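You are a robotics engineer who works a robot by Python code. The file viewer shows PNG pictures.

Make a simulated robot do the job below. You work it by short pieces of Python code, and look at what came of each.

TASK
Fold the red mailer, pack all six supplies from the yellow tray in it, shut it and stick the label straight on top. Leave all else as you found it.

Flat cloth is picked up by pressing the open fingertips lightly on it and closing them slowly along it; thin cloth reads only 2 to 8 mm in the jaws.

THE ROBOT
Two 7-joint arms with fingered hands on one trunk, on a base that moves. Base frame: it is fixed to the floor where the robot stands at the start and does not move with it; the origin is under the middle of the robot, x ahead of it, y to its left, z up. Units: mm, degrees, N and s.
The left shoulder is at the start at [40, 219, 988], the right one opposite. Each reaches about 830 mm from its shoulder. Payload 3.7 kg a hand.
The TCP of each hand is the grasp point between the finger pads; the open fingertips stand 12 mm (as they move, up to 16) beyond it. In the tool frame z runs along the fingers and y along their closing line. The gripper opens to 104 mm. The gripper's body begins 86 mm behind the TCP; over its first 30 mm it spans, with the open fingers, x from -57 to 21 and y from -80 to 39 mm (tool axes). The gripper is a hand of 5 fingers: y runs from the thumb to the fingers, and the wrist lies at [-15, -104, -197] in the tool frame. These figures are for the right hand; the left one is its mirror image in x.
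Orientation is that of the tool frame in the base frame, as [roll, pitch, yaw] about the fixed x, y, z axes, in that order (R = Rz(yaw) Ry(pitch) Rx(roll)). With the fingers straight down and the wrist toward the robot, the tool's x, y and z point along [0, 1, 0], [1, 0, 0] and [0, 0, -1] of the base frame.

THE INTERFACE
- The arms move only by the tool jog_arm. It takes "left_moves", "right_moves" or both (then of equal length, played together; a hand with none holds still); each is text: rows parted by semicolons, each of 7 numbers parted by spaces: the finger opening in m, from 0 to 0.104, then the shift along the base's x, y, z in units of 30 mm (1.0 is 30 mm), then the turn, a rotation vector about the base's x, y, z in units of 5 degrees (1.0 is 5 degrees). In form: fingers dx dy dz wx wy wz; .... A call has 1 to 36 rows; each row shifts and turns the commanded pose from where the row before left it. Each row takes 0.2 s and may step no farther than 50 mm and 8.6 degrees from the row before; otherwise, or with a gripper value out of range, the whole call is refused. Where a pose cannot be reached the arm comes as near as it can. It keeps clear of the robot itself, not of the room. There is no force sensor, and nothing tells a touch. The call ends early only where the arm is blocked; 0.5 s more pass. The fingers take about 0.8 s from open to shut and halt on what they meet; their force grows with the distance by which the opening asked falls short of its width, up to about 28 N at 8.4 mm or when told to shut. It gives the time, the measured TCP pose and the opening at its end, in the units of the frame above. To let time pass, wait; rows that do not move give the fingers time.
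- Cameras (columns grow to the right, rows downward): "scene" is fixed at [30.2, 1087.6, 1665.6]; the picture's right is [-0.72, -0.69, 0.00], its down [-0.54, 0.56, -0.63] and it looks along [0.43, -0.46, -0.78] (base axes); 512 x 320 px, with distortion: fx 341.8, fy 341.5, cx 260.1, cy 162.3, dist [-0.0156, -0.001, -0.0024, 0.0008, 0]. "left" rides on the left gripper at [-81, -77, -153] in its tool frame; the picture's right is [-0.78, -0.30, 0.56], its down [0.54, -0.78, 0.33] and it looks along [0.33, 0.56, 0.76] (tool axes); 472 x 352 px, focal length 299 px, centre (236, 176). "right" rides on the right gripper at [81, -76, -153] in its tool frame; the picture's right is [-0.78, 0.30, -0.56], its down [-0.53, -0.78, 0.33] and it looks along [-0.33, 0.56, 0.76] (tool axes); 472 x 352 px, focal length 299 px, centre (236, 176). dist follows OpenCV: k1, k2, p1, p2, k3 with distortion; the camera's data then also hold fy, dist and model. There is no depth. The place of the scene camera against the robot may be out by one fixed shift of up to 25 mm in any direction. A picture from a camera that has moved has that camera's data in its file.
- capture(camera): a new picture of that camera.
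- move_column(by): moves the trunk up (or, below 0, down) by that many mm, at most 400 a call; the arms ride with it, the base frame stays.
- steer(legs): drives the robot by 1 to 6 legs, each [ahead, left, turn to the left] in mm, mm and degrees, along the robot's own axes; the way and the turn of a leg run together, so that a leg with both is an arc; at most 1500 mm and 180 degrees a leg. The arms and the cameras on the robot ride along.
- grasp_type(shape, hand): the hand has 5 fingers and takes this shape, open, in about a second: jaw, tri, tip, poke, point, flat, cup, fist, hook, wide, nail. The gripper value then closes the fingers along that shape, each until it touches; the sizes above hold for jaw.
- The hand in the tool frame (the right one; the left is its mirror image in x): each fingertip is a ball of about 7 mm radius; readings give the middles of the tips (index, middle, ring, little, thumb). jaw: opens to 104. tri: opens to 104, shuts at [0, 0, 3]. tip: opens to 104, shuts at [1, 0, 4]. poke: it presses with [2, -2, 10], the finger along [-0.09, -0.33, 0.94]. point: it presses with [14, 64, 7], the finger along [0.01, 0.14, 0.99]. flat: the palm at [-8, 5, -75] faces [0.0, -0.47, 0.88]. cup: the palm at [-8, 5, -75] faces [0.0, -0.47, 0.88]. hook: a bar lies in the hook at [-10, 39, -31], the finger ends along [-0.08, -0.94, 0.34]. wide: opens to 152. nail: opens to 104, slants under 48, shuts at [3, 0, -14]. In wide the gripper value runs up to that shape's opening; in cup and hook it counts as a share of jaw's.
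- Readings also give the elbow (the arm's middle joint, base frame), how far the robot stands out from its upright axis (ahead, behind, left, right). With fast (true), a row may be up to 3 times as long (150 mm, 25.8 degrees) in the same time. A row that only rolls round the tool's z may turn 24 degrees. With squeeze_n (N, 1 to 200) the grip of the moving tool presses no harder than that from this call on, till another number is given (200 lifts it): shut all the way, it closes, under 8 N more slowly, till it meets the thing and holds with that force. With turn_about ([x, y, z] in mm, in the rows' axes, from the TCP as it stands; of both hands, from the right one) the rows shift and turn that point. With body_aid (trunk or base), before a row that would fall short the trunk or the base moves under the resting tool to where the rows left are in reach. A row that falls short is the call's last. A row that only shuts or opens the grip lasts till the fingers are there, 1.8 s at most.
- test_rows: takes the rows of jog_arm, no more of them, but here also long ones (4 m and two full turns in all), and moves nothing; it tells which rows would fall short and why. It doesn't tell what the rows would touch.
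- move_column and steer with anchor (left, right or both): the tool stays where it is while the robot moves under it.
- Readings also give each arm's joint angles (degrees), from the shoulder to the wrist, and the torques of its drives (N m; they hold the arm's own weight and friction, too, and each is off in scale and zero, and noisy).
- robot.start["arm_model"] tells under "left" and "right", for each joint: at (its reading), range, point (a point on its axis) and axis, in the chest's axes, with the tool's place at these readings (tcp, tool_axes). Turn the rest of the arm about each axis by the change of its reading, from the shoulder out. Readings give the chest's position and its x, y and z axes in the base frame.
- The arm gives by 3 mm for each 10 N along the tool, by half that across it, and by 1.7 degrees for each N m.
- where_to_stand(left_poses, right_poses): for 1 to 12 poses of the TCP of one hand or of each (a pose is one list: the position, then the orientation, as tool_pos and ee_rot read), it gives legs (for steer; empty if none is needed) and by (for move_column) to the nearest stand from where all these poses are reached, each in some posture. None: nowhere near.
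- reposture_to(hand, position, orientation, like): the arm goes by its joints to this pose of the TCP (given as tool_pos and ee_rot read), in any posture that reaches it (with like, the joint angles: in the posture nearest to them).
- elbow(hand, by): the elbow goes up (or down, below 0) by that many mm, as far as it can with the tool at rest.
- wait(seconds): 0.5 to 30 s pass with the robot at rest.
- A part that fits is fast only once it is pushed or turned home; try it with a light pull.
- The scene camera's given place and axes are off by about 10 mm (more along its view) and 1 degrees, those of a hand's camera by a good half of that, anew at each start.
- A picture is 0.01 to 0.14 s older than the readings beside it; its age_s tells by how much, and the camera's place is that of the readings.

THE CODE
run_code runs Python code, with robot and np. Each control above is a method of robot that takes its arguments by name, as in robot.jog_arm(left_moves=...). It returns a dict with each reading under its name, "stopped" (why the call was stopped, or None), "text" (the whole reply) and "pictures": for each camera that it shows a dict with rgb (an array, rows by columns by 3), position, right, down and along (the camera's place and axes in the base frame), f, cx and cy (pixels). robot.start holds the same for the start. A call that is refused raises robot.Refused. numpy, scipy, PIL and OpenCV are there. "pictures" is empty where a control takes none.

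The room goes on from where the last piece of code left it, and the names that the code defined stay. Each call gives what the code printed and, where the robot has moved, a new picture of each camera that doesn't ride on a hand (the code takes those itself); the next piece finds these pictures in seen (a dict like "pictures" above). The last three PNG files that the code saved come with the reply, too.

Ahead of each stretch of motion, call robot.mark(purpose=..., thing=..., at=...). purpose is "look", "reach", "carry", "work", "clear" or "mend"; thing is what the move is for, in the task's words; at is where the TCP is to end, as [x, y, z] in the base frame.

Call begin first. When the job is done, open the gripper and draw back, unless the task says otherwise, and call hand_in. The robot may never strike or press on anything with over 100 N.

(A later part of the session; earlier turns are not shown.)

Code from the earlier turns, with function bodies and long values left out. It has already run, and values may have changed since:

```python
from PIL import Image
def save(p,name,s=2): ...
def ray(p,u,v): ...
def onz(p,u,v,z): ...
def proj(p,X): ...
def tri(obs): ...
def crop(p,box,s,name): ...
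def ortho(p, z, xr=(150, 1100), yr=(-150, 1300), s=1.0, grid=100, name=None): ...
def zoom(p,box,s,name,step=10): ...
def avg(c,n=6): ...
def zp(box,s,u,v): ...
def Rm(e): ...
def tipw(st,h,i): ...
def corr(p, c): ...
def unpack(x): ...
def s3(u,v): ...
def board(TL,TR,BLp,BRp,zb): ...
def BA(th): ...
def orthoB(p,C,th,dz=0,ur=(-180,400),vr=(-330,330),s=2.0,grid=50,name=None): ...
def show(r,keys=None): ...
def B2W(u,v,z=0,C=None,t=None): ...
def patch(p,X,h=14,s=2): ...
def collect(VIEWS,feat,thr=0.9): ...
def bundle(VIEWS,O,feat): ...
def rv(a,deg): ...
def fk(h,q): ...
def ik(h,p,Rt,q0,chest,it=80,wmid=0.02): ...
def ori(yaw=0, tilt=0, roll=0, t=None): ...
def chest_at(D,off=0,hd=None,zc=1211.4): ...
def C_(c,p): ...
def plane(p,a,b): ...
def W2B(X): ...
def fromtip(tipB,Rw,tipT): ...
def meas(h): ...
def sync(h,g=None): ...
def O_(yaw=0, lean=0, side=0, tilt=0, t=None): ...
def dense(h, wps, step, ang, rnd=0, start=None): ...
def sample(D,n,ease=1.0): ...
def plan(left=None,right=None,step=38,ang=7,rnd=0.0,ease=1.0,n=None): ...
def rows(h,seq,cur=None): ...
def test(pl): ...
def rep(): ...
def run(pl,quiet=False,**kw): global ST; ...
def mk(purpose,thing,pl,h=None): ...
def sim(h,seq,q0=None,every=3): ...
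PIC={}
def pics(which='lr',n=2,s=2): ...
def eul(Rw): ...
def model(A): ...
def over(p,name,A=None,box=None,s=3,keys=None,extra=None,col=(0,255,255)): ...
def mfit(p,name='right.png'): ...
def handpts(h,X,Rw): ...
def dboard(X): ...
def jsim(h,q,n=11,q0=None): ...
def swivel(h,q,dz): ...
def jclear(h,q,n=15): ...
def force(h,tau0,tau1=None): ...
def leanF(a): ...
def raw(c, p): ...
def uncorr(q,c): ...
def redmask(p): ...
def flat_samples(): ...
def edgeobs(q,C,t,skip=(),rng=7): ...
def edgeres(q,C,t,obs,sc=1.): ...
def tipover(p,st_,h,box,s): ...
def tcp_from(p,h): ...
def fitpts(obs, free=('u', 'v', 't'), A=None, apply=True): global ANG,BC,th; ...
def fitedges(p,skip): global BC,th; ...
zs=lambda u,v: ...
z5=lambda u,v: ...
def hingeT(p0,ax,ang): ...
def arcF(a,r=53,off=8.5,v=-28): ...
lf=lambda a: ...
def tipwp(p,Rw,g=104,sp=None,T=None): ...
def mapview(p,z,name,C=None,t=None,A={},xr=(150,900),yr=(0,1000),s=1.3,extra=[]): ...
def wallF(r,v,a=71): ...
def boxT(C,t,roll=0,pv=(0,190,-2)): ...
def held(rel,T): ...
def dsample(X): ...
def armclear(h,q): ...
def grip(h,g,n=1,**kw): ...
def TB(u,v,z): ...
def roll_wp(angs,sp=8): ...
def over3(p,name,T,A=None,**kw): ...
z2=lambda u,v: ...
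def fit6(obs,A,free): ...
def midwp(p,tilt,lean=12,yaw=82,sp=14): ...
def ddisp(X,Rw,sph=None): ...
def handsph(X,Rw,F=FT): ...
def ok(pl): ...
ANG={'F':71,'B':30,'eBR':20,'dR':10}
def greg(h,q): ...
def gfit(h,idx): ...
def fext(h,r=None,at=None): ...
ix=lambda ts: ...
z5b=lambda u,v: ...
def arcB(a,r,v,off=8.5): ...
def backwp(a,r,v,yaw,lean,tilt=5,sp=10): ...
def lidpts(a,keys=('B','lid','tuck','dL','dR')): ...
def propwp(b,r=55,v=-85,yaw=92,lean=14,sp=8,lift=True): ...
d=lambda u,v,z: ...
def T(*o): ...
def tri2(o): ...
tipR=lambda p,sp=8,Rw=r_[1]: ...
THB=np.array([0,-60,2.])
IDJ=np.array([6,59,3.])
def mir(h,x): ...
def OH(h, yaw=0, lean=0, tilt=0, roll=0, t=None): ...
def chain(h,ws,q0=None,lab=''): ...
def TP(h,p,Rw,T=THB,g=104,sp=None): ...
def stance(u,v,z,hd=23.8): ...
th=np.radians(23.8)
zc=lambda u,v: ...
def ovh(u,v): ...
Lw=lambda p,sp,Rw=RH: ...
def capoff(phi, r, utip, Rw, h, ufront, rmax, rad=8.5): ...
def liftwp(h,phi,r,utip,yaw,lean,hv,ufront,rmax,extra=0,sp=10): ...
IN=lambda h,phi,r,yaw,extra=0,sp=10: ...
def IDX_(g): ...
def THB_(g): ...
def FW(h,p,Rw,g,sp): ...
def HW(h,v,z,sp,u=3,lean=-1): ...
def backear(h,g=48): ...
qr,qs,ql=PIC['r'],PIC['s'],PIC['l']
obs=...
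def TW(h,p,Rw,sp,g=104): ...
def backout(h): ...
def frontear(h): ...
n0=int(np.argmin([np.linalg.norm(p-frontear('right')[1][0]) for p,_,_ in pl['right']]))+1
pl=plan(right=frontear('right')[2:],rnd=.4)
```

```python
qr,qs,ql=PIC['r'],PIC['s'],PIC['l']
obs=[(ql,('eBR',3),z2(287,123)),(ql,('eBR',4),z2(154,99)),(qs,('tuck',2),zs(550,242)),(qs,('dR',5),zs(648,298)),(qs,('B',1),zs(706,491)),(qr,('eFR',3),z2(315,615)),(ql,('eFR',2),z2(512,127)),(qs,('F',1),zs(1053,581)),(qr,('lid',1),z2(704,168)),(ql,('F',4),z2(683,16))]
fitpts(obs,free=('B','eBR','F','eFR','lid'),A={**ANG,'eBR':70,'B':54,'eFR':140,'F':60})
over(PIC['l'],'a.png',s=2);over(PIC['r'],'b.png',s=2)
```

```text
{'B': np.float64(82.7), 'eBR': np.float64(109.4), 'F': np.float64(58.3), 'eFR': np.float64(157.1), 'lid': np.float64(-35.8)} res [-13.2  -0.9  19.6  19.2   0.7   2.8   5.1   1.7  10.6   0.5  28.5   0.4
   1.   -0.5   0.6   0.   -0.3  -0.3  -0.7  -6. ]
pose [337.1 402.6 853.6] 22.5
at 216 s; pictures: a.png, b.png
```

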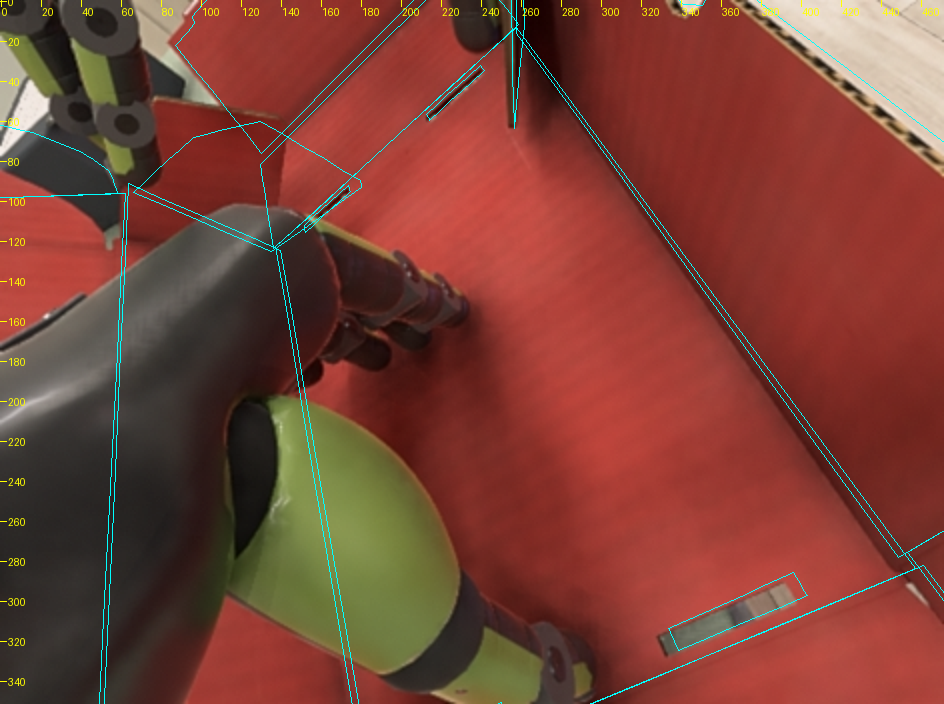

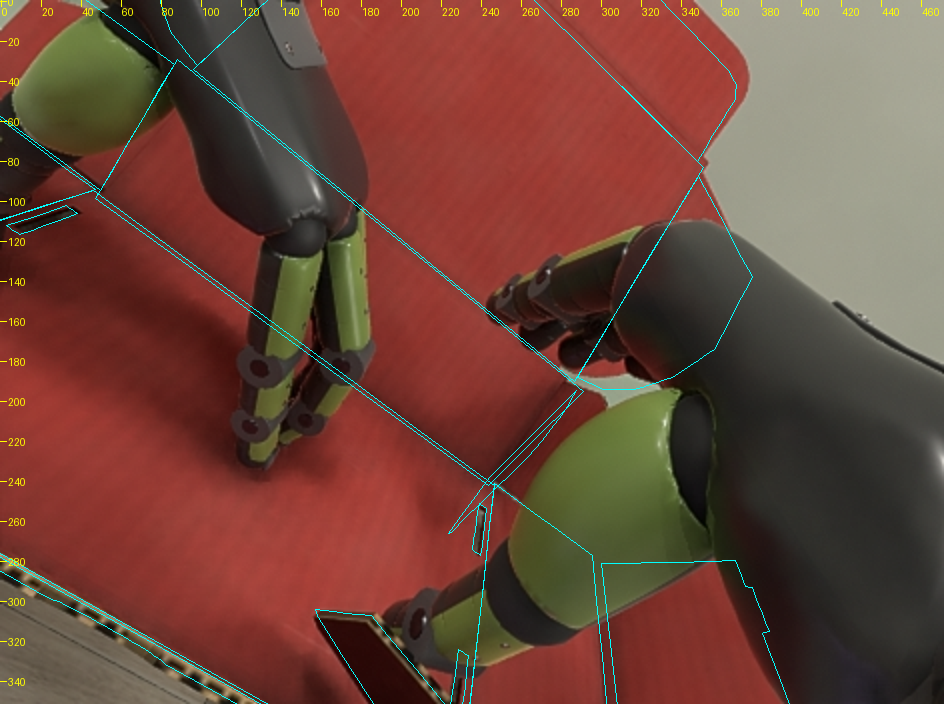

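```python
obs[0]=(ql,('eBR',2),z2(287,123));obs[1]=(ql,('eBR',3),z2(154,101))
fitpts(obs,free=('B','eBR','F','eFR','lid'),A={**ANG,'eBR':70,'B':54,'eFR':140,'F':60,'lid':0})
over(PIC['l'],'a.png',s=2)
```

```text
{'B': np.float64(57.7), 'eBR': np.float64(91.7), 'F': np.float64(58.3), 'eFR': np.float64(157.1), 'lid': np.float64(-2.2)} res [-1.5 -0.1  0.9  0.3 -0.5 -0.2  0.6  0.5  1.6  0.6 28.5  0.4  1.  -0.5
  0.6  0.  -0.4 -4.4 -0.7 -6. ]
pose [337.1 402.6 853.6] 22.5
at 216 s; pictures: a.png
```

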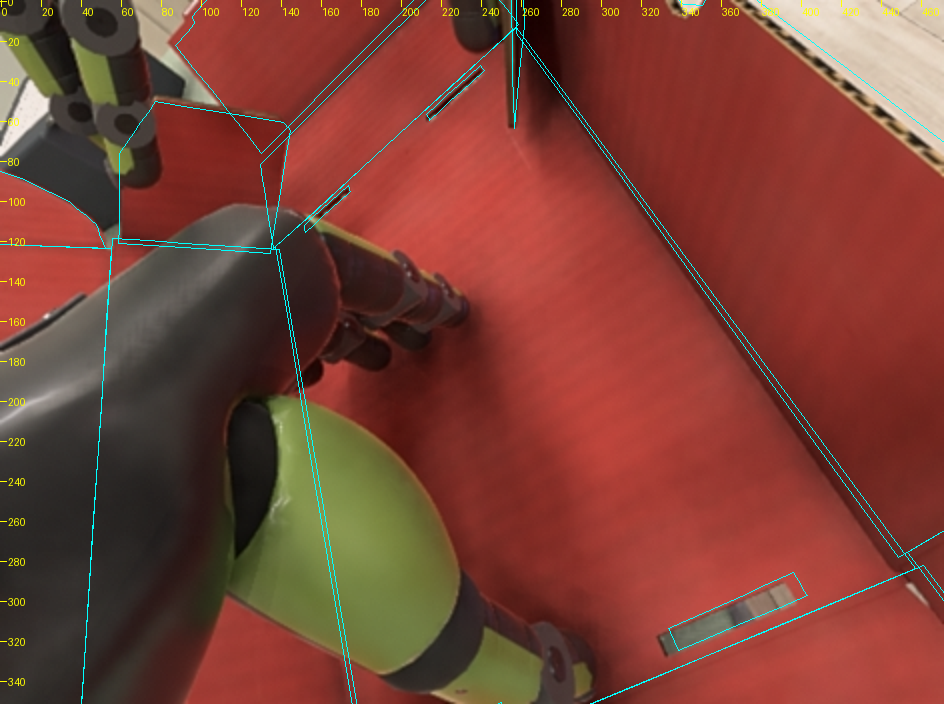

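```python
old=PIC['l'];pics('l');ql=PIC['l']
a=Image.fromarray(old['rgb']).crop((40,30,170,130)).resize((520,400),Image.BICUBIC);b=Image.fromarray(ql['rgb']).crop((40,30,170,130)).resize((520,400),Image.BICUBIC)
im=Image.new('RGB',(1040,400));im.paste(a,(0,0));im.paste(b,(520,0));im.save('a.png')
```

```text
at 218 s; pictures: left.png, a.png
```

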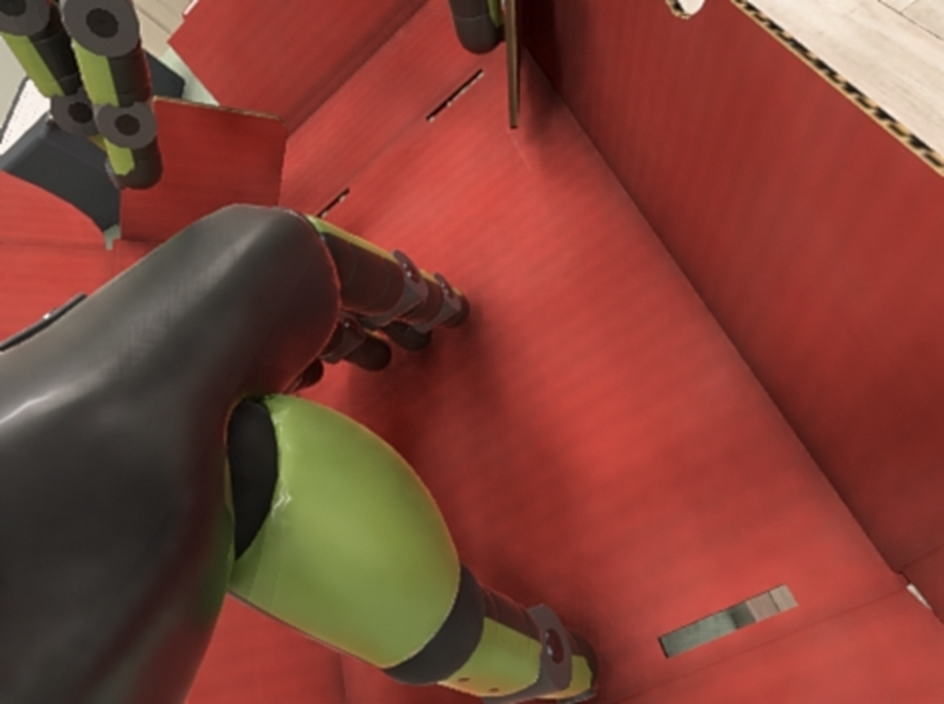

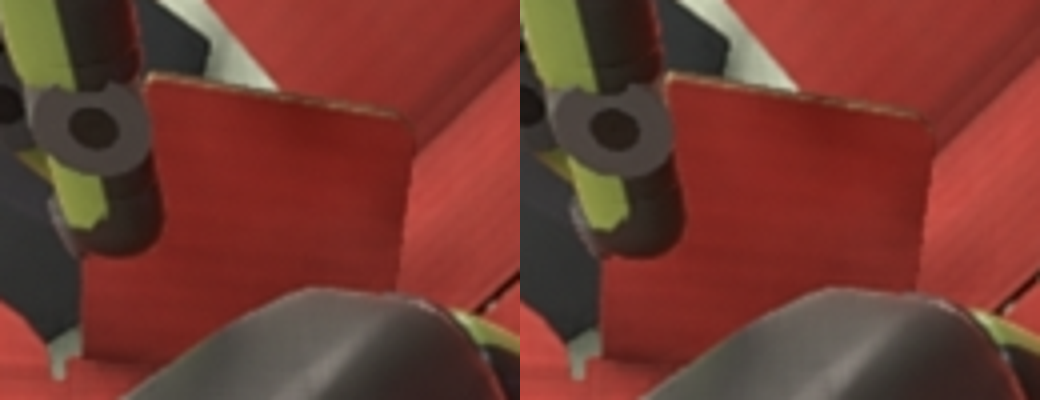

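```python
ANG.update(B=57,eBR=92,F=65,eFR=92,lid=0)
OUT=lambda h,phi,r,utip,yaw,lean,extra=0,sp=10:liftwp(h,phi,r,utip,yaw,lean,-117,-78,74,extra,sp)
def underflap(h):
    O=lambda y,l:OH(h,y,l);w0=OUT(h,0,52,-57,25,55,3,12);p0=W2B(w0[0]+w0[1]@THB)
    return [TW(h,(-40,-98,58),O(12,29),20),TW(h,(-32,-130,94),O(25,30),26),TW(h,(-72,-186,84),O(40,40),30),TW(h,(-108,-196,22),O(31,50),30),TW(h,(-102,-186,p0[2]),O(25,55),22),w0]
def raiseflap(h): return [OUT(h,18,56,-57,28,55,0,8),OUT(h,45,62,-48,42,53,0,11),OUT(h,68,60,-22,62,52,0,14),OUT(h,90,54,0,82,52,0,12)]
for w in [underflap('right')[-1]]+raiseflap('right'): print(W2B(w[0]+w[1]@THB).round(),W2B(w[0]+w[1]@IDJ).round())
pl=plan(right=underflap('right')+raiseflap('right'),rnd=.35);test(pl);sim('right',pl['right'])
```

```text
[ -57. -169.  -33.] [   3. -134.   64.]
[ -57. -178.   -7.] [   1. -140.   90.]
[ -48. -168.   35.] [   2. -116.  129.]
[ -22. -149.   50.] [  7. -81. 144.]
[   0. -127.   52.] [  4. -53. 146.]
TEST 30 every row is in reach
right fingertips at the last pose, as now bent (base frame): [[360.0, 356.0, 999.0], [376.0, 361.0, 999.0], [393.0, 364.0, 1002.0], [412.0, 351.0, 1012.0], [382.0, 289.0, 911.0]]
   0 [ 18  10 -42 131 -18 -84  34] e0 elb [-307. -297.    6.] wr [-190. -110.  200.]
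   3 [ 26  25 -33 133  10 -76  30] e0 elb [-273. -378.   46.] wr [-157. -186.  235.]
   6 [  8  53 -19 139  34 -38  23] e0 elb [-365. -506.  110.] wr [-187. -294.  208.]
   9 [-26  38  -9 138   9 -13  21] e0 elb [-504. -455.   67.] wr [-258. -298.  103.]
   12 [-26  26 -11 128   1  -4  17] e0 elb [-522. -398.   36.] wr [-256. -275.   45.]
   15 [-18  25 -15 124   1  -7  18] e0 elb [-487. -391.   22.] wr [-224. -264.   46.]
   18 [-16  31 -15 127   3  -9  21] e0 elb [-472. -419.   33.] wr [-217. -277.   67.]
   21 [ -7  44 -20 128  11  -9  27] e0 elb [-424. -475.   70.] wr [-194. -295.  100.]
   24 [ 20  61 -44 122  23   2  33] e0 elb [-341. -527.  150.] wr [-141. -313.  128.]
   27 [ 61  60 -83 105   8  26  59] e0 elb [-256. -518.  217.] wr [ -55. -318.  139.]
   29 [ 63  53 -83  95  -3  39  71] e0 elb [-228. -496.  211.] wr [ -11. -312.  140.]
at 220 s; pictures: scene
```

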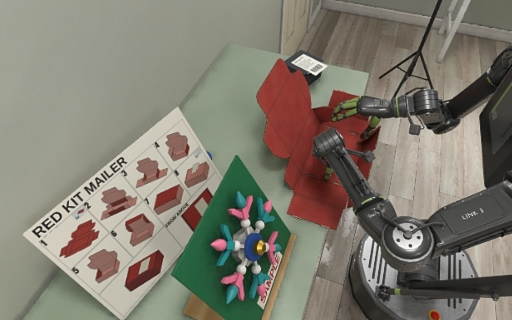

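```python
pl=plan(right=underflap('right'),rnd=.35);ok(pl);mk('reach','right side flap of the red mailer',pl);a=run(pl);print(fext('left'),fext('right'))
if a:
    pl=plan(right=raiseflap('right'),rnd=.4);ok(pl);mk('work','right side flap of the red mailer',pl);run(pl);print(fext('left'),fext('right'))
pics('lrs')
```

```text
t 226.3
left jaw tcpB [ 3.4 50.8  9.7] err [ 0.4 -1.2 10.7] [-2.1 -0.7  0.4] w 103.3 idx [-2.7 -5.8  6.9] thb [  3.3 111.2   7.3] q [ 69  38 -77  91 100 -61 -47] elb [-191.  367.  211.]
right jaw tcpB [ -28.8 -154.9   17.4] err [-1.5  0.3  0.1] [-0.1  0.3  0.1] w 103.9 idx [   1.6 -134.3   63.1] thb [ -59.8 -169.2  -33.5] q [-18  24 -13 124  15  -8   3] elb [-490. -382.   22.]
[ 0.5346754  -1.88522593 16.32339155] [-7.83889516 -3.83757305  0.06885087]
t 229.9
left jaw tcpB [ 7.8 48.9  9.4] err [ 4.8 -3.1 10.4] [-2.1 -0.7  1. ] w 93.3 idx [ 2.3 -7.7  6.6] thb [  5.8 105.4   7.3] q [ 69  38 -77  91 100 -61 -46] elb [-184.  368.  211.]
right jaw tcpB [  5.7 -96.2 100.5] err [ 0.8 -4.2 -0.5] [-0.5  0.5 -0. ] w 98.2 idx [  5.6 -57.  144.1] thb [  -1.  -131.9   53.7] q [ 75  54 -98  96  11  40  61] elb [-220. -500.  247.]
[ 5.64313793 -3.65619442 16.03704337] [-0.76969687 -1.43713685 -0.19660414]
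at 232 s; pictures: scene, left.png, right.png, scene.png
```

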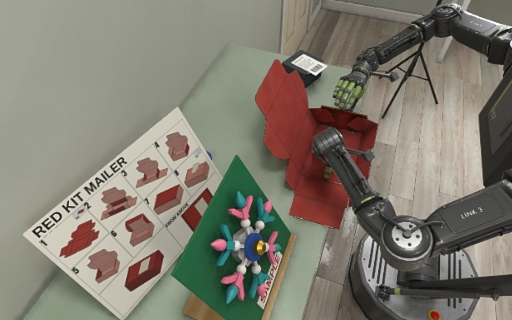

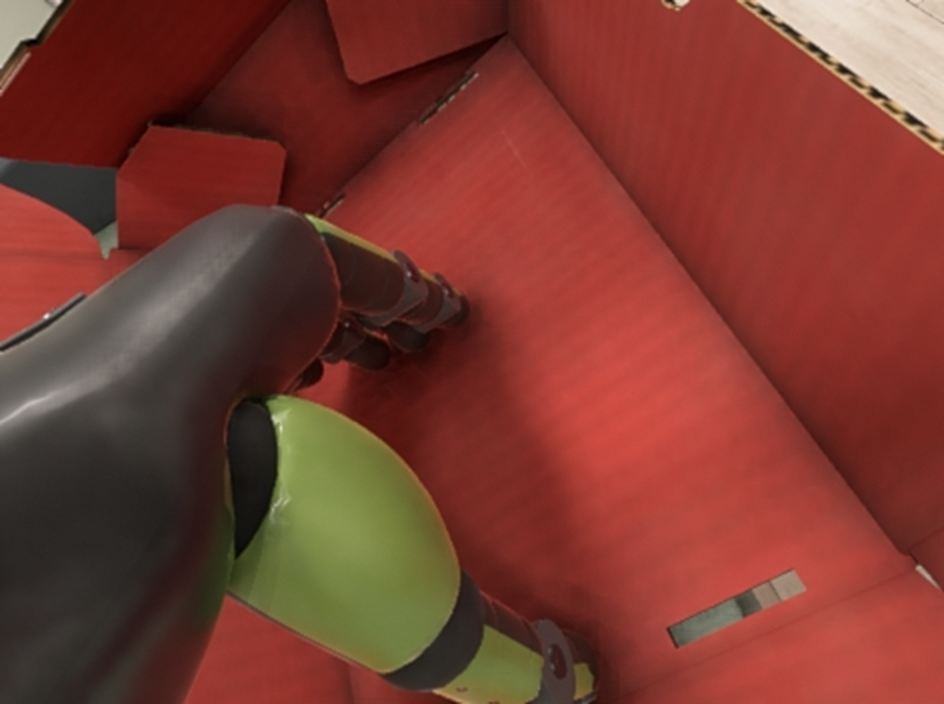

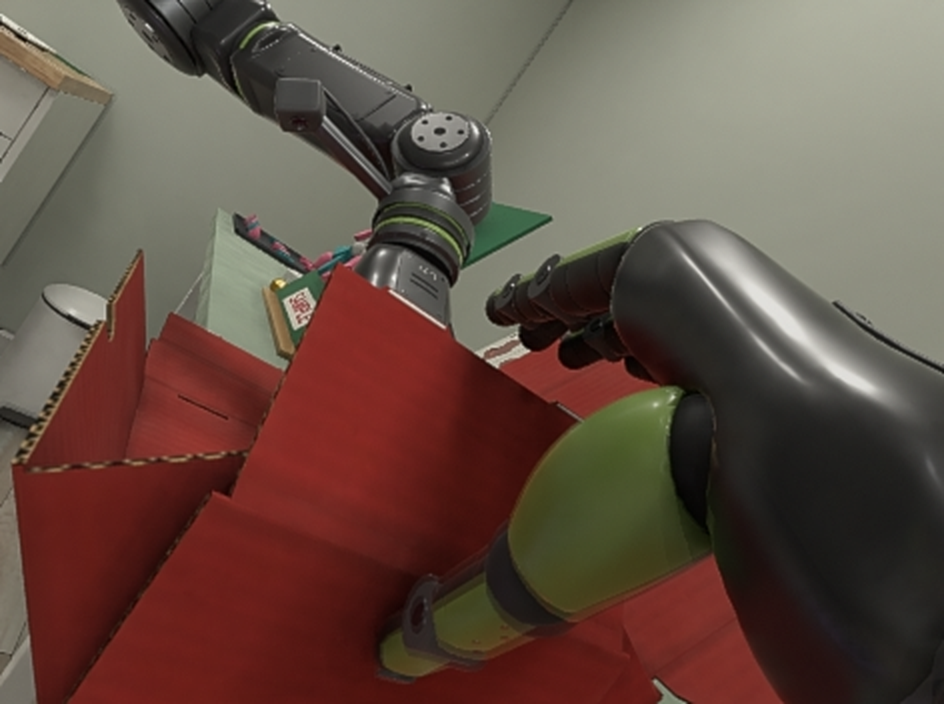

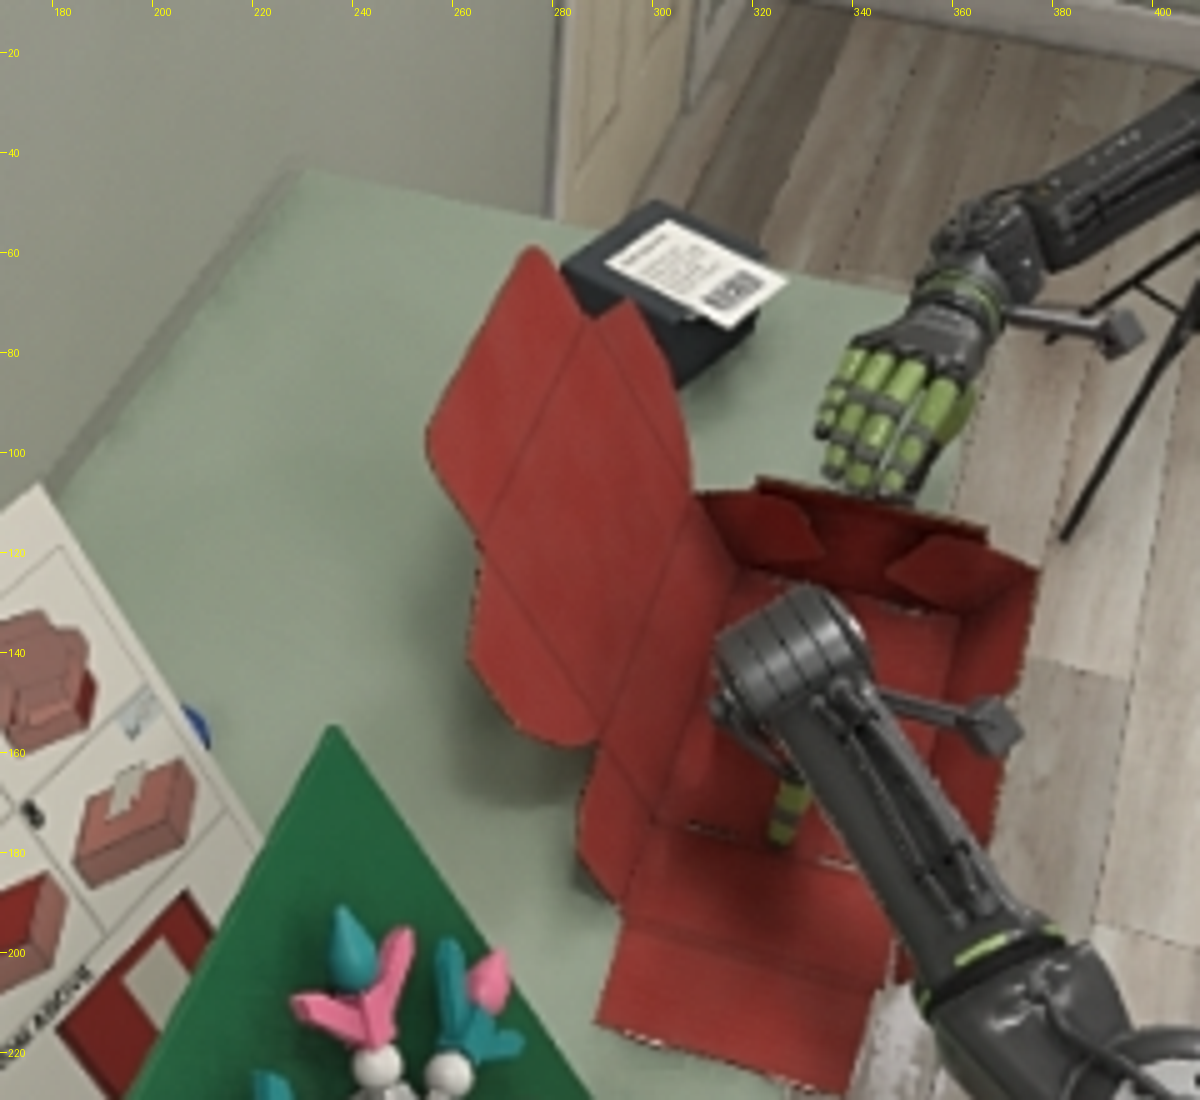

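```python
qr,qs,ql=PIC['r'],PIC['s'],PIC['l']
obs=[(ql,('slL1',0),z2(793,569)),(ql,('slL1',1),z2(666,629)),(ql,('slL1',2),z2(677,648)),(ql,('slL1',3),z2(807,589)),(ql,('slR1',0),z2(479,76)),(ql,('slR1',1),z2(423,125)),(qs,('iL',10),zs(595,1022)),(qs,('iL',1),zs(843,1093)),
(ql,('eBR',2),z2(287,147)),(ql,('eBR',3),z2(150,126)),(qs,('tuck',2),zs(533,246)),(qs,('dR',5),zs(627,299)),(qs,('B',1),zs(692,493)),(ql,('eFR',2),z2(355,84)),(qs,('F',1),zs(1037,570)),(qr,('F',1),z2(14,464)),(qr,('iR',1),z2(340,263)),(qr,('oR',1),z2(212,492)),(qs,('iR',10),zs(756,478)),(qs,('iR',1),zs(987,530))]
fitpts(obs,free=('u','v','t','B','eBR','F','eFR','oR','iR'),A={**ANG,'oR':88,'sR':25,'iR':25})
over(PIC['l'],'a.png',s=2);over(PIC['r'],'b.png',s=2);rep()
M=model(ANG);print(M['eBR'].round(),M['eFR'].round(),M['iR'][[0,1]].round())
```

```text
{'u': np.float64(6.5), 'v': np.float64(-3.1), 't': np.float64(2.0), 'B': np.float64(57.1), 'eBR': np.float64(98.0), 'F': np.float64(57.1), 'eFR': np.float64(102.8), 'oR': np.float64(83.5), 'iR': np.float64(27.0)} res [-1.4 -0.3  1.1 -1.4  1.   0.  -1.2  0.9 -1.1  0.9  0.4  1.2  0.7  0.2
  1.6  0.7 -3.6 -1.   0.1  1.3  0.5 -1.3  1.5 -0.2  1.  -0.4 -1.   1.
  1.2  0.2 -0.3 -7.6 -2.  -0.3  0.4 -0.   1.  -1.2  1.1 -1.3]
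pose [344.3 402.2 853.6] 24.51
left jaw tcpB [ 3.1 52.   9.4] err [ 4.7 -3.2 10.4] [-2.1 -0.6  1. ] w 93.3 idx [-4.4 -4.5  6.6] thb [  3.1 108.4   7.3] q [ 69  38 -77  91 100 -61 -46] elb [-178.  378.  211.]
right jaw tcpB [ -4.1 -93.  100.5] err [ 0.6 -4.2 -0.5] [-0.5  0.5 -0. ] w 98.2 idx [ -2.8 -53.8 144.1] thb [ -12.  -128.5   53.7] q [ 75  54 -98  96  11  40  61] elb [-243. -489.  247.]
[[  79. -112.    2.]
 [  20. -102.   40.]
 [  20. -102.   44.]
 [  45. -102.   83.]
 [  73. -105.   81.]
 [ 114. -112.   57.]] [[ -78. -112.    2.]
 [ -21.  -96.   39.]
 [ -20.  -96.   43.]
 [ -46.  -96.   82.]
 [ -73. -101.   79.]
 [-114. -112.   56.]] [[ -73. -122.   75.]
 [ -71.  -73.  123.]]
at 232 s; pictures: a.png, b.png
```

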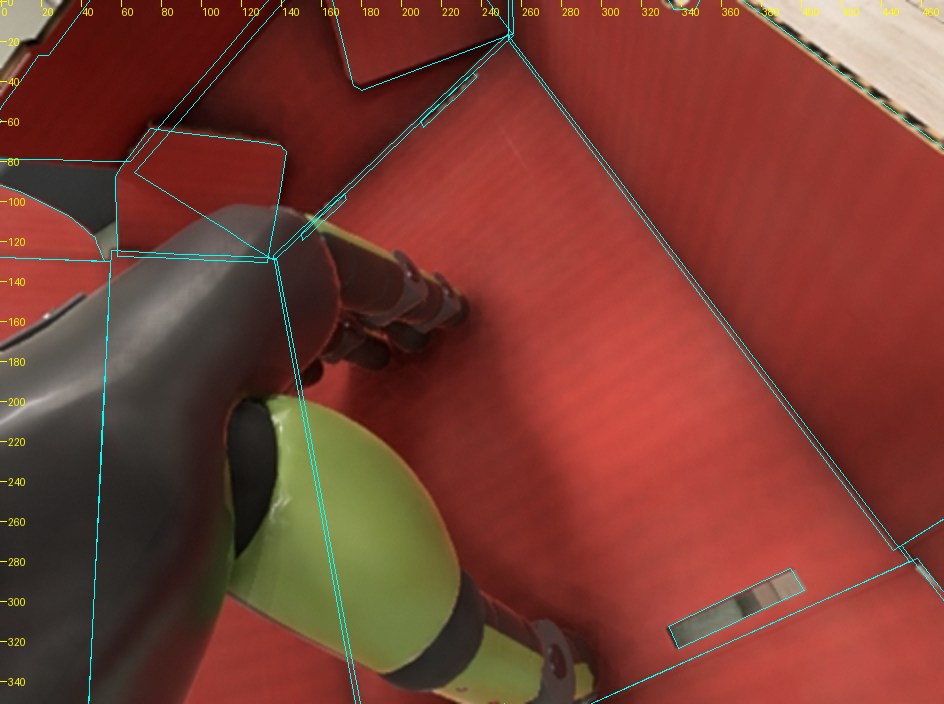

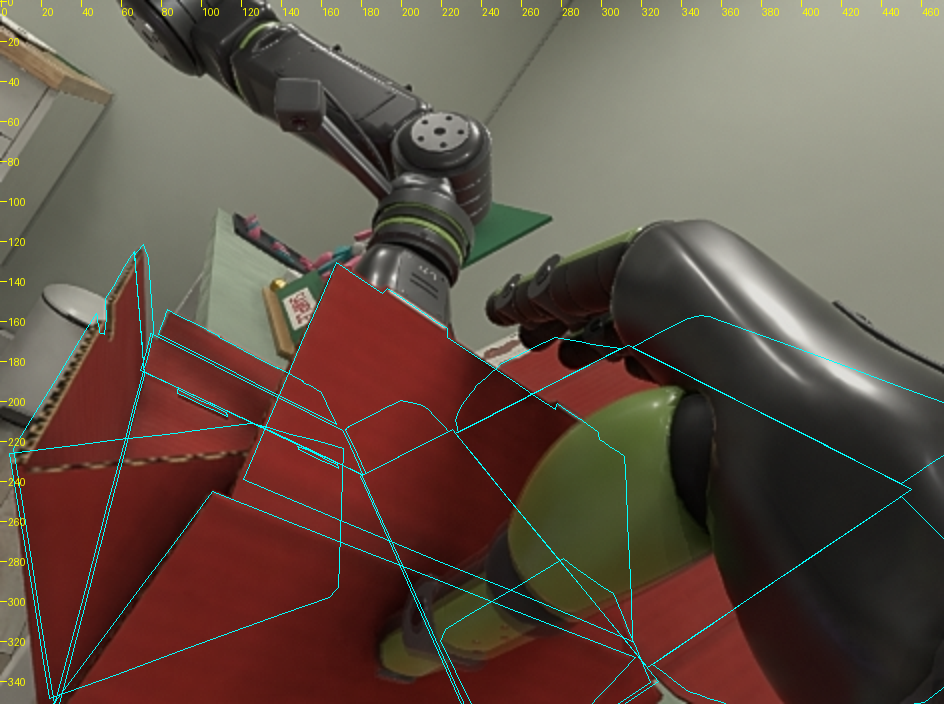

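```python
def two(h,T,I,xh,sp=8):
    # pose from thumb tip T and index tip I (box frame, right-hand side; mirrored in v for mirror=True callers)
    T=np.array(T,float);I=np.array(I,float);xh=np.array(xh,float);s=1 if h=='right' else -1;D=I-T;y=D/np.linalg.norm(D)
    for _ in range(4):
        x=xh-(xh@y)*y;x/=np.linalg.norm(x);z=np.cross(x,y);E=D-6*s*x-1*z;y=E/np.linalg.norm(E)
    x=xh-(xh@y)*y;x/=np.linalg.norm(x);Rb=np.stack([x,y,np.cross(x,y)],1);g=np.linalg.norm(E)-15
    return (B2W(*(T-Rb@THB_(g))),BA(th)@Rb,g,sp)
def jawsph(h,X,Rw,g):
    ty=7+g/2;ch=[]
    for (kx,ky,kz),(tx,tz) in zip(((8,27,-63),(-11,30,-60),(-29,27,-62),(-45,18,-66)),((6,3),(-11,4),(-28,0),(-43,-16))):
        K=np.array([kx,ky,kz],float);Tp=np.array([tx,ty,tz],float);m=K+(Tp-K)*.52;dv=(Tp-K)/np.linalg.norm(Tp-K);nn=np.array([0,dv[2],-dv[1]]);P_=m+nn*(13 if kx!=-11 else 19)
        ch+=[(K,P_,9),(P_,Tp,8)]
    ch+=[((0,-8-g/2,2),(3,-22-g*.33,-50),9),((3,-22-g*.33,-50),(5,-32,-100),17),((8,22,-70),(2,-30,-112),16),((-42,15,-72),(-36,-35,-112),15),((-17,22,-70),(-17,-30,-112),16),((-15,-38,-118),(-15,-62,-145),31),((-15,-75,-160),(-15,-104,-197),42)]
    out=[(np.array(p,float),r_) for a,b,r_ in ch for p in np.linspace(np.array(a,float),np.array(b,float),5)]+[(np.array([81,-76,-153.]),20)]
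    return [(X+Rw@mir(h,p),r_) for p,r_ in out]
def polydist(P,X):
    # distance from points X to planar convex-ish polygon P (sampled)
    c=P.mean(0);S=[]
    Q=np.vstack([P,P[:1]])
    for a,b in zip(Q[:-1],Q[1:]):
        n=max(2,int(np.linalg.norm(b-a)/3));E=np.linspace(a,b,n)
        for f in np.linspace(0.02,1,26): S.append(c+(E-c)*f)
    from scipy.spatial import cKDTree
    return cKDTree(np.vstack(S)).query(X)[0]
def clr(h,w,A=None,keys=('dR','lid','B')):
    S=jawsph(h,w[0],w[1],w[2]);X=np.array([W2B(p) for p,_ in S]);r_=np.array([r for _,r in S]);M=model({**ANG,**(A or {})})
    return {'disp':ddisp(None,None,S),'tab':round((X[:,2]-r_+3).min()),**{k:round((polydist(M[k],X)-r_-1.5).min()) for k in keys}}
def xh(tilt,psi): return rv([0,0,1],psi)@np.array([0,np.cos(np.radians(tilt)),np.sin(np.radians(tilt))])
for tilt in(62,68,74):
  print(tilt)
  for T,I,A in(((8,-190,42),(124,-150,52),{'oR':55}),((12,-155,34),(126,-106,52),{'oR':55}),((12,-152,34),(88,-104,52),{'B':88,'oR':58}),((14,-127,45),(86,-102,52),{'B':90,'oR':90})):
    w=two('right',T,I,xh(tilt,20));print(' ',round(w[2]),clr('right',w,A,('dR','lid','B','oR','iR')),W2B(w[0]+w[1]@np.array([-15,-104,-197])).round())
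```

```text
62
  108 {'disp': 25, 'tab': 13, 'dR': 16, 'lid': 36, 'B': 29, 'oR': 27, 'iR': 28} [  19. -378.  120.]
  110 {'disp': 24, 'tab': 13, 'dR': -2, 'lid': 5, 'B': 4, 'oR': 2, 'iR': 13} [  33. -343.  110.]
  76 {'disp': 18, 'tab': 13, 'dR': 13, 'lid': 11, 'B': 2, 'oR': 2, 'iR': 15} [  43. -345.  106.]
  61 {'disp': 61, 'tab': 13, 'dR': 9, 'lid': 11, 'B': 2, 'oR': 1, 'iR': 15} [   1. -322.  123.]
68
  108 {'disp': 17, 'tab': 9, 'dR': 16, 'lid': 36, 'B': 29, 'oR': 27, 'iR': 28} [  23. -385.  101.]
  110 {'disp': 14, 'tab': 9, 'dR': 1, 'lid': 5, 'B': 5, 'oR': 2, 'iR': 14} [  39. -349.   91.]
  76 {'disp': 5, 'tab': 9, 'dR': 14, 'lid': 12, 'B': 2, 'oR': 2, 'iR': 16} [  51. -350.   86.]
  61 {'disp': 53, 'tab': 9, 'dR': 14, 'lid': 12, 'B': 2, 'oR': 1, 'iR': 16} [   5. -329.  104.]
74
  108 {'disp': 13, 'tab': 5, 'dR': 16, 'lid': 36, 'B': 29, 'oR': 27, 'iR': 28} [  27. -390.   81.]
  110 {'disp': 8, 'tab': 6, 'dR': 4, 'lid': 5, 'B': 5, 'oR': 2, 'iR': 15} [  44. -353.   71.]
  76 {'disp': -2, 'tab': 6, 'dR': 14, 'lid': 12, 'B': 2, 'oR': 2, 'iR': 18} [  58. -353.   66.]
  61 {'disp': 46, 'tab': 5, 'dR': 14, 'lid': 12, 'B': 2, 'oR': 1, 'iR': 17} [   9. -334.   84.]
at 232 s; pictures: none, as the robot has not moved
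```

```python
h='right';XH=xh(63,20)
E0=two(h,(14,-200,44),(122,-150,54),XH,22);E1=two(h,(16,-159,38),(126,-102,52),XH,14)
Rrel=[TW(h,(-8,-150,56),OH(h,82,52),12),TW(h,(-6,-172,52),OH(h,82,52),14)]
Rout=[TW(h,(-6,-225,66),OH(h,78,50),24),E0,E1]
pl=plan(right=Rrel+Rout,rnd=.35);test(pl)
for i,w in enumerate(pl['right']): print(i,round(w[2]),clr(h,w,{'oR':55},('dR','B','oR','iR')),W2B(w[0]+w[1]@THB_(w[2])).round())
sim('right',pl['right'])
L0=two('left',(-126,-68,50),(-50,-84,142),(0,1,0),20);print(L0[2])
Lin=[HW('left',52,60,22),(B2W(-40,20,110),OH('left',55,12),104,34),two('left',(-135,-50,88),(-45,-72,162),(0,1,0),30),L0]
pl=plan(left=Lin,rnd=.4);test(pl);sim('left',pl['left'])
for i,w in enumerate(pl['left']): print(i,clr('left',w,{'oR':55},('F','eFR','iR')))
```

```text
Traceback (most recent call last):
  File "code108", line 5, in <module>
    pl=plan(right=Rrel+Rout,rnd=.35);test(pl)
                                     ~~~~^^^^
  File "code14", line 44, in test
    r=robot.test_rows(**{h+'_moves':rows(h,s[:36]) for h,s in pl.items()});print('TEST',len(list(pl.values())[0]),r['text'][:700])
Refused: 0.1041 is not a number from 0 to 0.104
at 232 s; pictures: none, as the robot has not moved
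```

```python
_two=two
def two(*a,**k):
    w=_two(*a,**k);return (w[0],w[1],min(w[2],GMAX.get(a[0],104)),w[3])
GMAX={}
E0=two(h,(16,-200,44),(122,-150,54),XH,22);E1=two(h,(20,-159,38),(126,-102,52),XH,14);Rout=[TW(h,(-6,-225,66),OH(h,78,50),24),E0,E1]
pl=plan(right=Rrel+Rout,rnd=.35);test(pl)
for i,w in enumerate(pl['right']): print(i,round(w[2]),clr(h,w,{'oR':55},('dR','B','oR','iR')),W2B(w[0]+w[1]@THB_(w[2])).round())
sim('right',pl['right'])
L0=two('left',(-126,-68,50),(-52,-84,142),(0,1,0),20);print(L0[2])
Lin=[HW('left',52,60,22),(B2W(-40,20,110),OH('left',55,12),104,34),two('left',(-135,-50,88),(-45,-72,162),(0,1,0),30),L0]
pl=plan(left=Lin,rnd=.4);test(pl);sim('left',pl['left'])
for i,w in enumerate(pl['left']): print(i,clr('left',w,{'oR':55},('F','eFR','iR')))
```

```text
TEST 21 every row is in reach
right fingertips at the last pose, as now bent (base frame): [[498.0, 360.0, 906.0], [505.0, 358.0, 891.0], [515.0, 353.0, 877.0], [533.0, 336.0, 873.0], [430.0, 269.0, 894.0]]
0 104 {'disp': 103, 'tab': 47, 'dR': 108, 'B': 92, 'oR': 5, 'iR': -6} [ -10. -129.   53.]
1 104 {'disp': 98, 'tab': 49, 'dR': 107, 'B': 94, 'oR': -2, 'iR': -5} [  -9. -141.   55.]
2 104 {'disp': 94, 'tab': 50, 'dR': 105, 'B': 97, 'oR': -9, 'iR': -5} [  -8. -153.   55.]
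3 104 {'disp': 90, 'tab': 47, 'dR': 103, 'B': 101, 'oR': 1, 'iR': 3} [  -6. -167.   53.]
4 104 {'disp': 92, 'tab': 50, 'dR': 103, 'B': 112, 'oR': 20, 'iR': 15} [  -6. -187.   56.]
5 104 {'disp': 98, 'tab': 56, 'dR': 105, 'B': 118, 'oR': 43, 'iR': 13} [  -6. -210.   62.]
6 104 {'disp': 100, 'tab': 58, 'dR': 99, 'B': 117, 'oR': 57, 'iR': 15} [  -6. -224.   64.]
7 104 {'disp': 92, 'tab': 54, 'dR': 83, 'B': 103, 'oR': 55, 'iR': 9} [  -6. -223.   59.]
8 104 {'disp': 83, 'tab': 50, 'dR': 66, 'B': 89, 'oR': 54, 'iR': 4} [  -6. -221.   55.]
9 104 {'disp': 74, 'tab': 46, 'dR': 51, 'B': 76, 'oR': 52, 'iR': 1} [  -5. -219.   52.]
10 103 {'disp': 61, 'tab': 44, 'dR': 37, 'B': 63, 'oR': 41, 'iR': -2} [  -4. -216.   49.]
11 103 {'disp': 48, 'tab': 42, 'dR': 28, 'B': 53, 'oR': 32, 'iR': -4} [  -3. -214.   47.]
12 103 {'disp': 36, 'tab': 40, 'dR': 21, 'B': 45, 'oR': 26, 'iR': 0} [  -1. -211.   46.]
13 103 {'disp': 27, 'tab': 39, 'dR': 19, 'B': 37, 'oR': 22, 'iR': 10} [   2. -209.   45.]
14 103 {'disp': 21, 'tab': 38, 'dR': 14, 'B': 32, 'oR': 23, 'iR': 20} [   6. -206.   44.]
15 103 {'disp': 16, 'tab': 32, 'dR': 9, 'B': 27, 'oR': 26, 'iR': 29} [  10. -203.   44.]
16 103 {'disp': 9, 'tab': 19, 'dR': 11, 'B': 26, 'oR': 33, 'iR': 36} [  14. -200.   44.]
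17 103 {'disp': 4, 'tab': 14, 'dR': 9, 'B': 18, 'oR': 27, 'iR': 28} [  17. -190.   43.]
18 103 {'disp': 5, 'tab': 13, 'dR': 4, 'B': 6, 'oR': 17, 'iR': 19} [  19. -178.   41.]
19 104 {'disp': 6, 'tab': 13, 'dR': 0, 'B': 3, 'oR': 7, 'iR': 14} [  20. -165.   39.]
20 104 {'disp': 6, 'tab': 12, 'dR': -3, 'B': 4, 'oR': 3, 'iR': 11} [  21. -159.   38.]
   0 [ 70  54 -92  95   5  40  65] e0 elb [-245. -488.  229.] wr [ -26. -314.  141.]
   3 [ 62  57 -80  91  -6  49  74] e0 elb [-264. -496.  212.] wr [ -18. -352.  141.]
   6 [ 59  63 -74  90 -10  51  81] e0 elb [-292. -515.  220.] wr [ -27. -405.  158.]
   9 [ 62  59 -77  85 -12  48 101] e0 elb [-274. -504.  218.] wr [  -9. -400.  148.]
   12 [ 68  55 -87  79 -10  46 120] e0 elb [-251. -492.  226.] wr [  11. -395.  137.]
   15 [  76   50 -101   71   -5   47  136] e0 elb [-222. -472.  242.] wr [  35. -391.  125.]
   18 [  79   44 -107   66    0   48  141] e0 elb [-198. -449.  245.] wr [  52. -366.  115.]
   20 [  78   41 -108   65    1   47  140] e0 elb [-188. -437.  242.] wr [  59. -346.  112.]
103.99159634192661
TEST 19 every row is in reach
left fingertips at the last pose, as now bent (base frame): [[329.0, 304.0, 993.0], [325.0, 321.0, 995.0], [317.0, 335.0, 999.0], [296.0, 343.0, 1008.0], [260.0, 288.0, 906.0]]
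   0 [ 67  37 -74  91  97 -65 -45] e0 elb [-180.  373.  206.] wr [ 17. 155. 209.]
   3 [ 69  39 -68  97  94 -68 -33] e0 elb [-180.  379.  216.] wr [  3. 155. 262.]
   6 [ 66  45 -66 115  78 -58  -1] e0 elb [-204.  407.  213.] wr [-67. 155. 275.]
   9 [ 63  44 -66 131  47 -62  36] e0 elb [-208.  405.  201.] wr [-146.  128.  274.]
   12 [ 60  32 -74 140  12 -87  61] e0 elb [-181.  346.  165.] wr [-224.   69.  251.]
   15 [  28    5  -67  137  -36 -100   40] e0 elb [-271.  209.   25.] wr [-284.   -8.  222.]
   18 [  4   1 -66 125 -70 -72  48] e0 elb [-397.  184.  -15.] wr [-309.  -49.  140.]
0 {'disp': 279, 'tab': 0, 'F': 58, 'eFR': 81, 'iR': 138}
1 {'disp': 275, 'tab': 21, 'F': 65, 'eFR': 83, 'iR': 131}
2 {'disp': 272, 'tab': 42, 'F': 77, 'eFR': 81, 'iR': 124}
3 {'disp': 272, 'tab': 57, 'F': 82, 'eFR': 79, 'iR': 117}
4 {'disp': 274, 'tab': 64, 'F': 73, 'eFR': 75, 'iR': 113}
5 {'disp': 275, 'tab': 71, 'F': 65, 'eFR': 72, 'iR': 110}
6 {'disp': 276, 'tab': 78, 'F': 57, 'eFR': 71, 'iR': 106}
7 {'disp': 277, 'tab': 84, 'F': 49, 'eFR': 71, 'iR': 100}
8 {'disp': 276, 'tab': 89, 'F': 42, 'eFR': 71, 'iR': 95}
9 {'disp': 273, 'tab': 88, 'F': 35, 'eFR': 69, 'iR': 89}
10 {'disp': 271, 'tab': 88, 'F': 29, 'eFR': 67, 'iR': 83}
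11 {'disp': 269, 'tab': 86, 'F': 25, 'eFR': 66, 'iR': 77}
12 {'disp': 269, 'tab': 85, 'F': 23, 'eFR': 66, 'iR': 73}
13 {'disp': 269, 'tab': 84, 'F': 22, 'eFR': 67, 'iR': 69}
14 {'disp': 270, 'tab': 84, 'F': 23, 'eFR': 69, 'iR': 66}
15 {'disp': 272, 'tab': 83, 'F': 25, 'eFR': 70, 'iR': 63}
16 {'disp': 272, 'tab': 75, 'F': 20, 'eFR': 57, 'iR': 59}
17 {'disp': 267, 'tab': 55, 'F': 5, 'eFR': 41, 'iR': 49}
18 {'disp': 265, 'tab': 44, 'F': 5, 'eFR': 36, 'iR': 44}
at 236 s; pictures: scene
```

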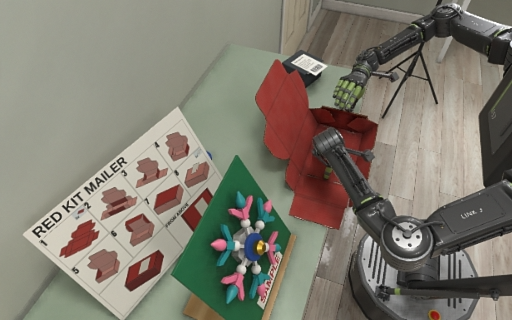

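```python
XH=xh(60,18)
E0=two(h,(8,-192,36),(119,-152,56),XH,20);E1=two(h,(14,-149,29),(124,-106,52),XH,12)
Rrel=[TW(h,(-8,-150,58),OH(h,82,52),12),TW(h,(-6,-174,54),OH(h,82,52),14)]
Rout=[TW(h,(-6,-232,66),OH(h,78,50),24),two(h,(-2,-228,44),(92,-182,100),rv([0,1,0],-30)@XH,24),E0,E1]
pl=plan(right=Rrel+Rout,rnd=.35);test(pl)
for i,w in enumerate(pl['right']):
    if i>3: print(i,round(w[2]),clr(h,w,{'oR':55},('dR','B','oR','iR')),W2B(w[0]+w[1]@THB_(w[2])).round())
E2=two(h,(14,-126.5,42),(85,-103,52),XH,6);print(E2[2],[clr(h,two(h,np.array([14,-149,29])*(1-s)+np.array([14,-126.5,42])*s,np.array([124,-106,52])*(1-s)+np.array([85,-103,52])*s,XH))['disp'] for s in(0,.25,.5,.75,1)])
L0=two('left',(-124,-48,50),(-55,-76,142),(0.35,1,0),18);print(L0[2])
Lin=[HW('left',52,60,22),(B2W(-40,20,112),OH('left',58,14),104,34),two('left',(-135,-36,88),(-50,-72,162),(0.4,1,0),30),L0]
pl=plan(left=Lin,rnd=.4);test(pl);sim('left',pl['left']);print([clr('left',w,{'oR':55},('F',))['F'] for w in pl['left']])
```

```text
TEST 22 every row is in reach
right fingertips at the last pose, as now bent (base frame): [[498.0, 356.0, 906.0], [506.0, 353.0, 891.0], [516.0, 347.0, 879.0], [532.0, 328.0, 876.0], [420.0, 275.0, 884.0]]
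4 104 {'disp': 91, 'tab': 50, 'dR': 104, 'B': 110, 'oR': 16, 'iR': 15} [  -6. -183.   56.]
5 104 {'disp': 95, 'tab': 55, 'dR': 105, 'B': 117, 'oR': 38, 'iR': 13} [  -6. -206.   61.]
6 104 {'disp': 101, 'tab': 59, 'dR': 105, 'B': 123, 'oR': 60, 'iR': 19} [  -6. -227.   64.]
7 104 {'disp': 100, 'tab': 56, 'dR': 94, 'B': 116, 'oR': 65, 'iR': 21} [  -6. -232.   61.]
8 104 {'disp': 91, 'tab': 51, 'dR': 80, 'B': 105, 'oR': 65, 'iR': 18} [  -7. -232.   57.]
9 104 {'disp': 81, 'tab': 47, 'dR': 67, 'B': 95, 'oR': 65, 'iR': 19} [  -7. -232.   53.]
10 104 {'disp': 69, 'tab': 44, 'dR': 58, 'B': 88, 'oR': 57, 'iR': 20} [  -7. -232.   50.]
11 104 {'disp': 56, 'tab': 42, 'dR': 49, 'B': 82, 'oR': 50, 'iR': 22} [  -6. -231.   48.]
12 104 {'disp': 43, 'tab': 40, 'dR': 44, 'B': 76, 'oR': 44, 'iR': 23} [  -5. -230.   46.]
13 104 {'disp': 30, 'tab': 39, 'dR': 41, 'B': 72, 'oR': 40, 'iR': 27} [  -3. -228.   44.]
14 104 {'disp': 21, 'tab': 36, 'dR': 34, 'B': 63, 'oR': 34, 'iR': 27} [  -1. -221.   42.]
15 104 {'disp': 21, 'tab': 34, 'dR': 23, 'B': 48, 'oR': 27, 'iR': 26} [   2. -210.   40.]
16 104 {'disp': 23, 'tab': 29, 'dR': 15, 'B': 35, 'oR': 27, 'iR': 31} [   6. -199.   37.]
17 104 {'disp': 29, 'tab': 19, 'dR': 11, 'B': 25, 'oR': 28, 'iR': 30} [   9. -188.   35.]
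18 104 {'disp': 30, 'tab': 17, 'dR': 6, 'B': 14, 'oR': 20, 'iR': 24} [  10. -177.   34.]
19 104 {'disp': 32, 'tab': 16, 'dR': 1, 'B': 5, 'oR': 12, 'iR': 19} [  12. -165.   32.]
20 104 {'disp': 34, 'tab': 15, 'dR': -4, 'B': 2, 'oR': 4, 'iR': 15} [  14. -154.   30.]
21 104 {'disp': 35, 'tab': 15, 'dR': -6, 'B': 1, 'oR': 0, 'iR': 12} [  15. -149.   29.]
60.20804478245661 [35, 43, 50, 59, 68]
103.20321484629764
TEST 18 every row is in reach
left fingertips at the last pose, as now bent (base frame): [[324.0, 311.0, 994.0], [323.0, 328.0, 995.0], [320.0, 344.0, 997.0], [302.0, 358.0, 1005.0], [253.0, 307.0, 907.0]]
   0 [ 67  37 -74  91  97 -65 -45] e0 elb [-180.  373.  205.] wr [ 17. 155. 208.]
   3 [ 69  38 -68  97  95 -68 -35] e0 elb [-180.  378.  215.] wr [  6. 156. 262.]
   6 [ 65  45 -64 114  80 -57  -6] e0 elb [-207.  408.  210.] wr [-63. 160. 273.]
   9 [ 60  46 -63 130  50 -57  31] e0 elb [-220.  413.  193.] wr [-141.  141.  269.]
   12 [ 50  36 -66 142  11 -75  55] e0 elb [-216.  367.  135.] wr [-221.   94.  241.]
   15 [ 26  18 -67 141 -30 -84  50] e0 elb [-282.  276.   29.] wr [-283.   35.  198.]
   17 [ 12  18 -66 135 -50 -65  55] e0 elb [-354.  279.    3.] wr [-293.   26.  139.]
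[57, 64, 76, 83, 75, 67, 59, 51, 44, 35, 28, 24, 22, 22, 24, 18, 3, 3]
at 239 s; pictures: scene
```

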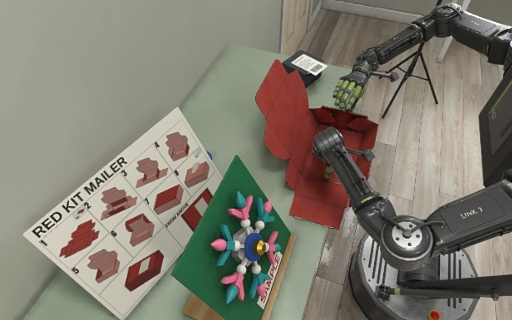

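```python
pl=plan(right=Rrel,rnd=.3);mk('clear','right side flap of the red mailer',pl);run(pl,quiet=True)
L0=two('left',(-130,-48,52),(-60,-76,143),(0.35,1,0),18);Lin[-1]=L0
pl=plan(left=Lin,right=Rout[:-1],rnd=.4);ok(pl);mk('reach','front and back walls of the red mailer',pl,'right');run(pl);pics('lrs')
over(PIC['l'],'a.png',{**ANG,'oR':55},s=2);over(PIC['r'],'b.png',{**ANG,'oR':55},s=2)
```

```text
t 245.8
left jaw tcpB [-93.5 -58.5  96. ] err [ 2.4 -0.  -3.7] [ 0.2  0.1 -0.1] w 103.5 idx [-57.8 -76.2 139. ] thb [-127.9  -47.5   49.2] q [ 43  23 -93 135 -44 -90  76] elb [-225.  304.   85.]
right jaw tcpB [  63.3 -175.4   46.4] err [-2.1  0.3  1.5] [ 0.  -0.2 -0.2] w 98.3 idx [ 116.1 -152.5   57.5] thb [   7.3 -191.1   37.4] q [  86   51 -119   79   17   36  125] elb [-224. -473.  275.]
at 246 s; pictures: scene, scene.png, a.png, b.png
```

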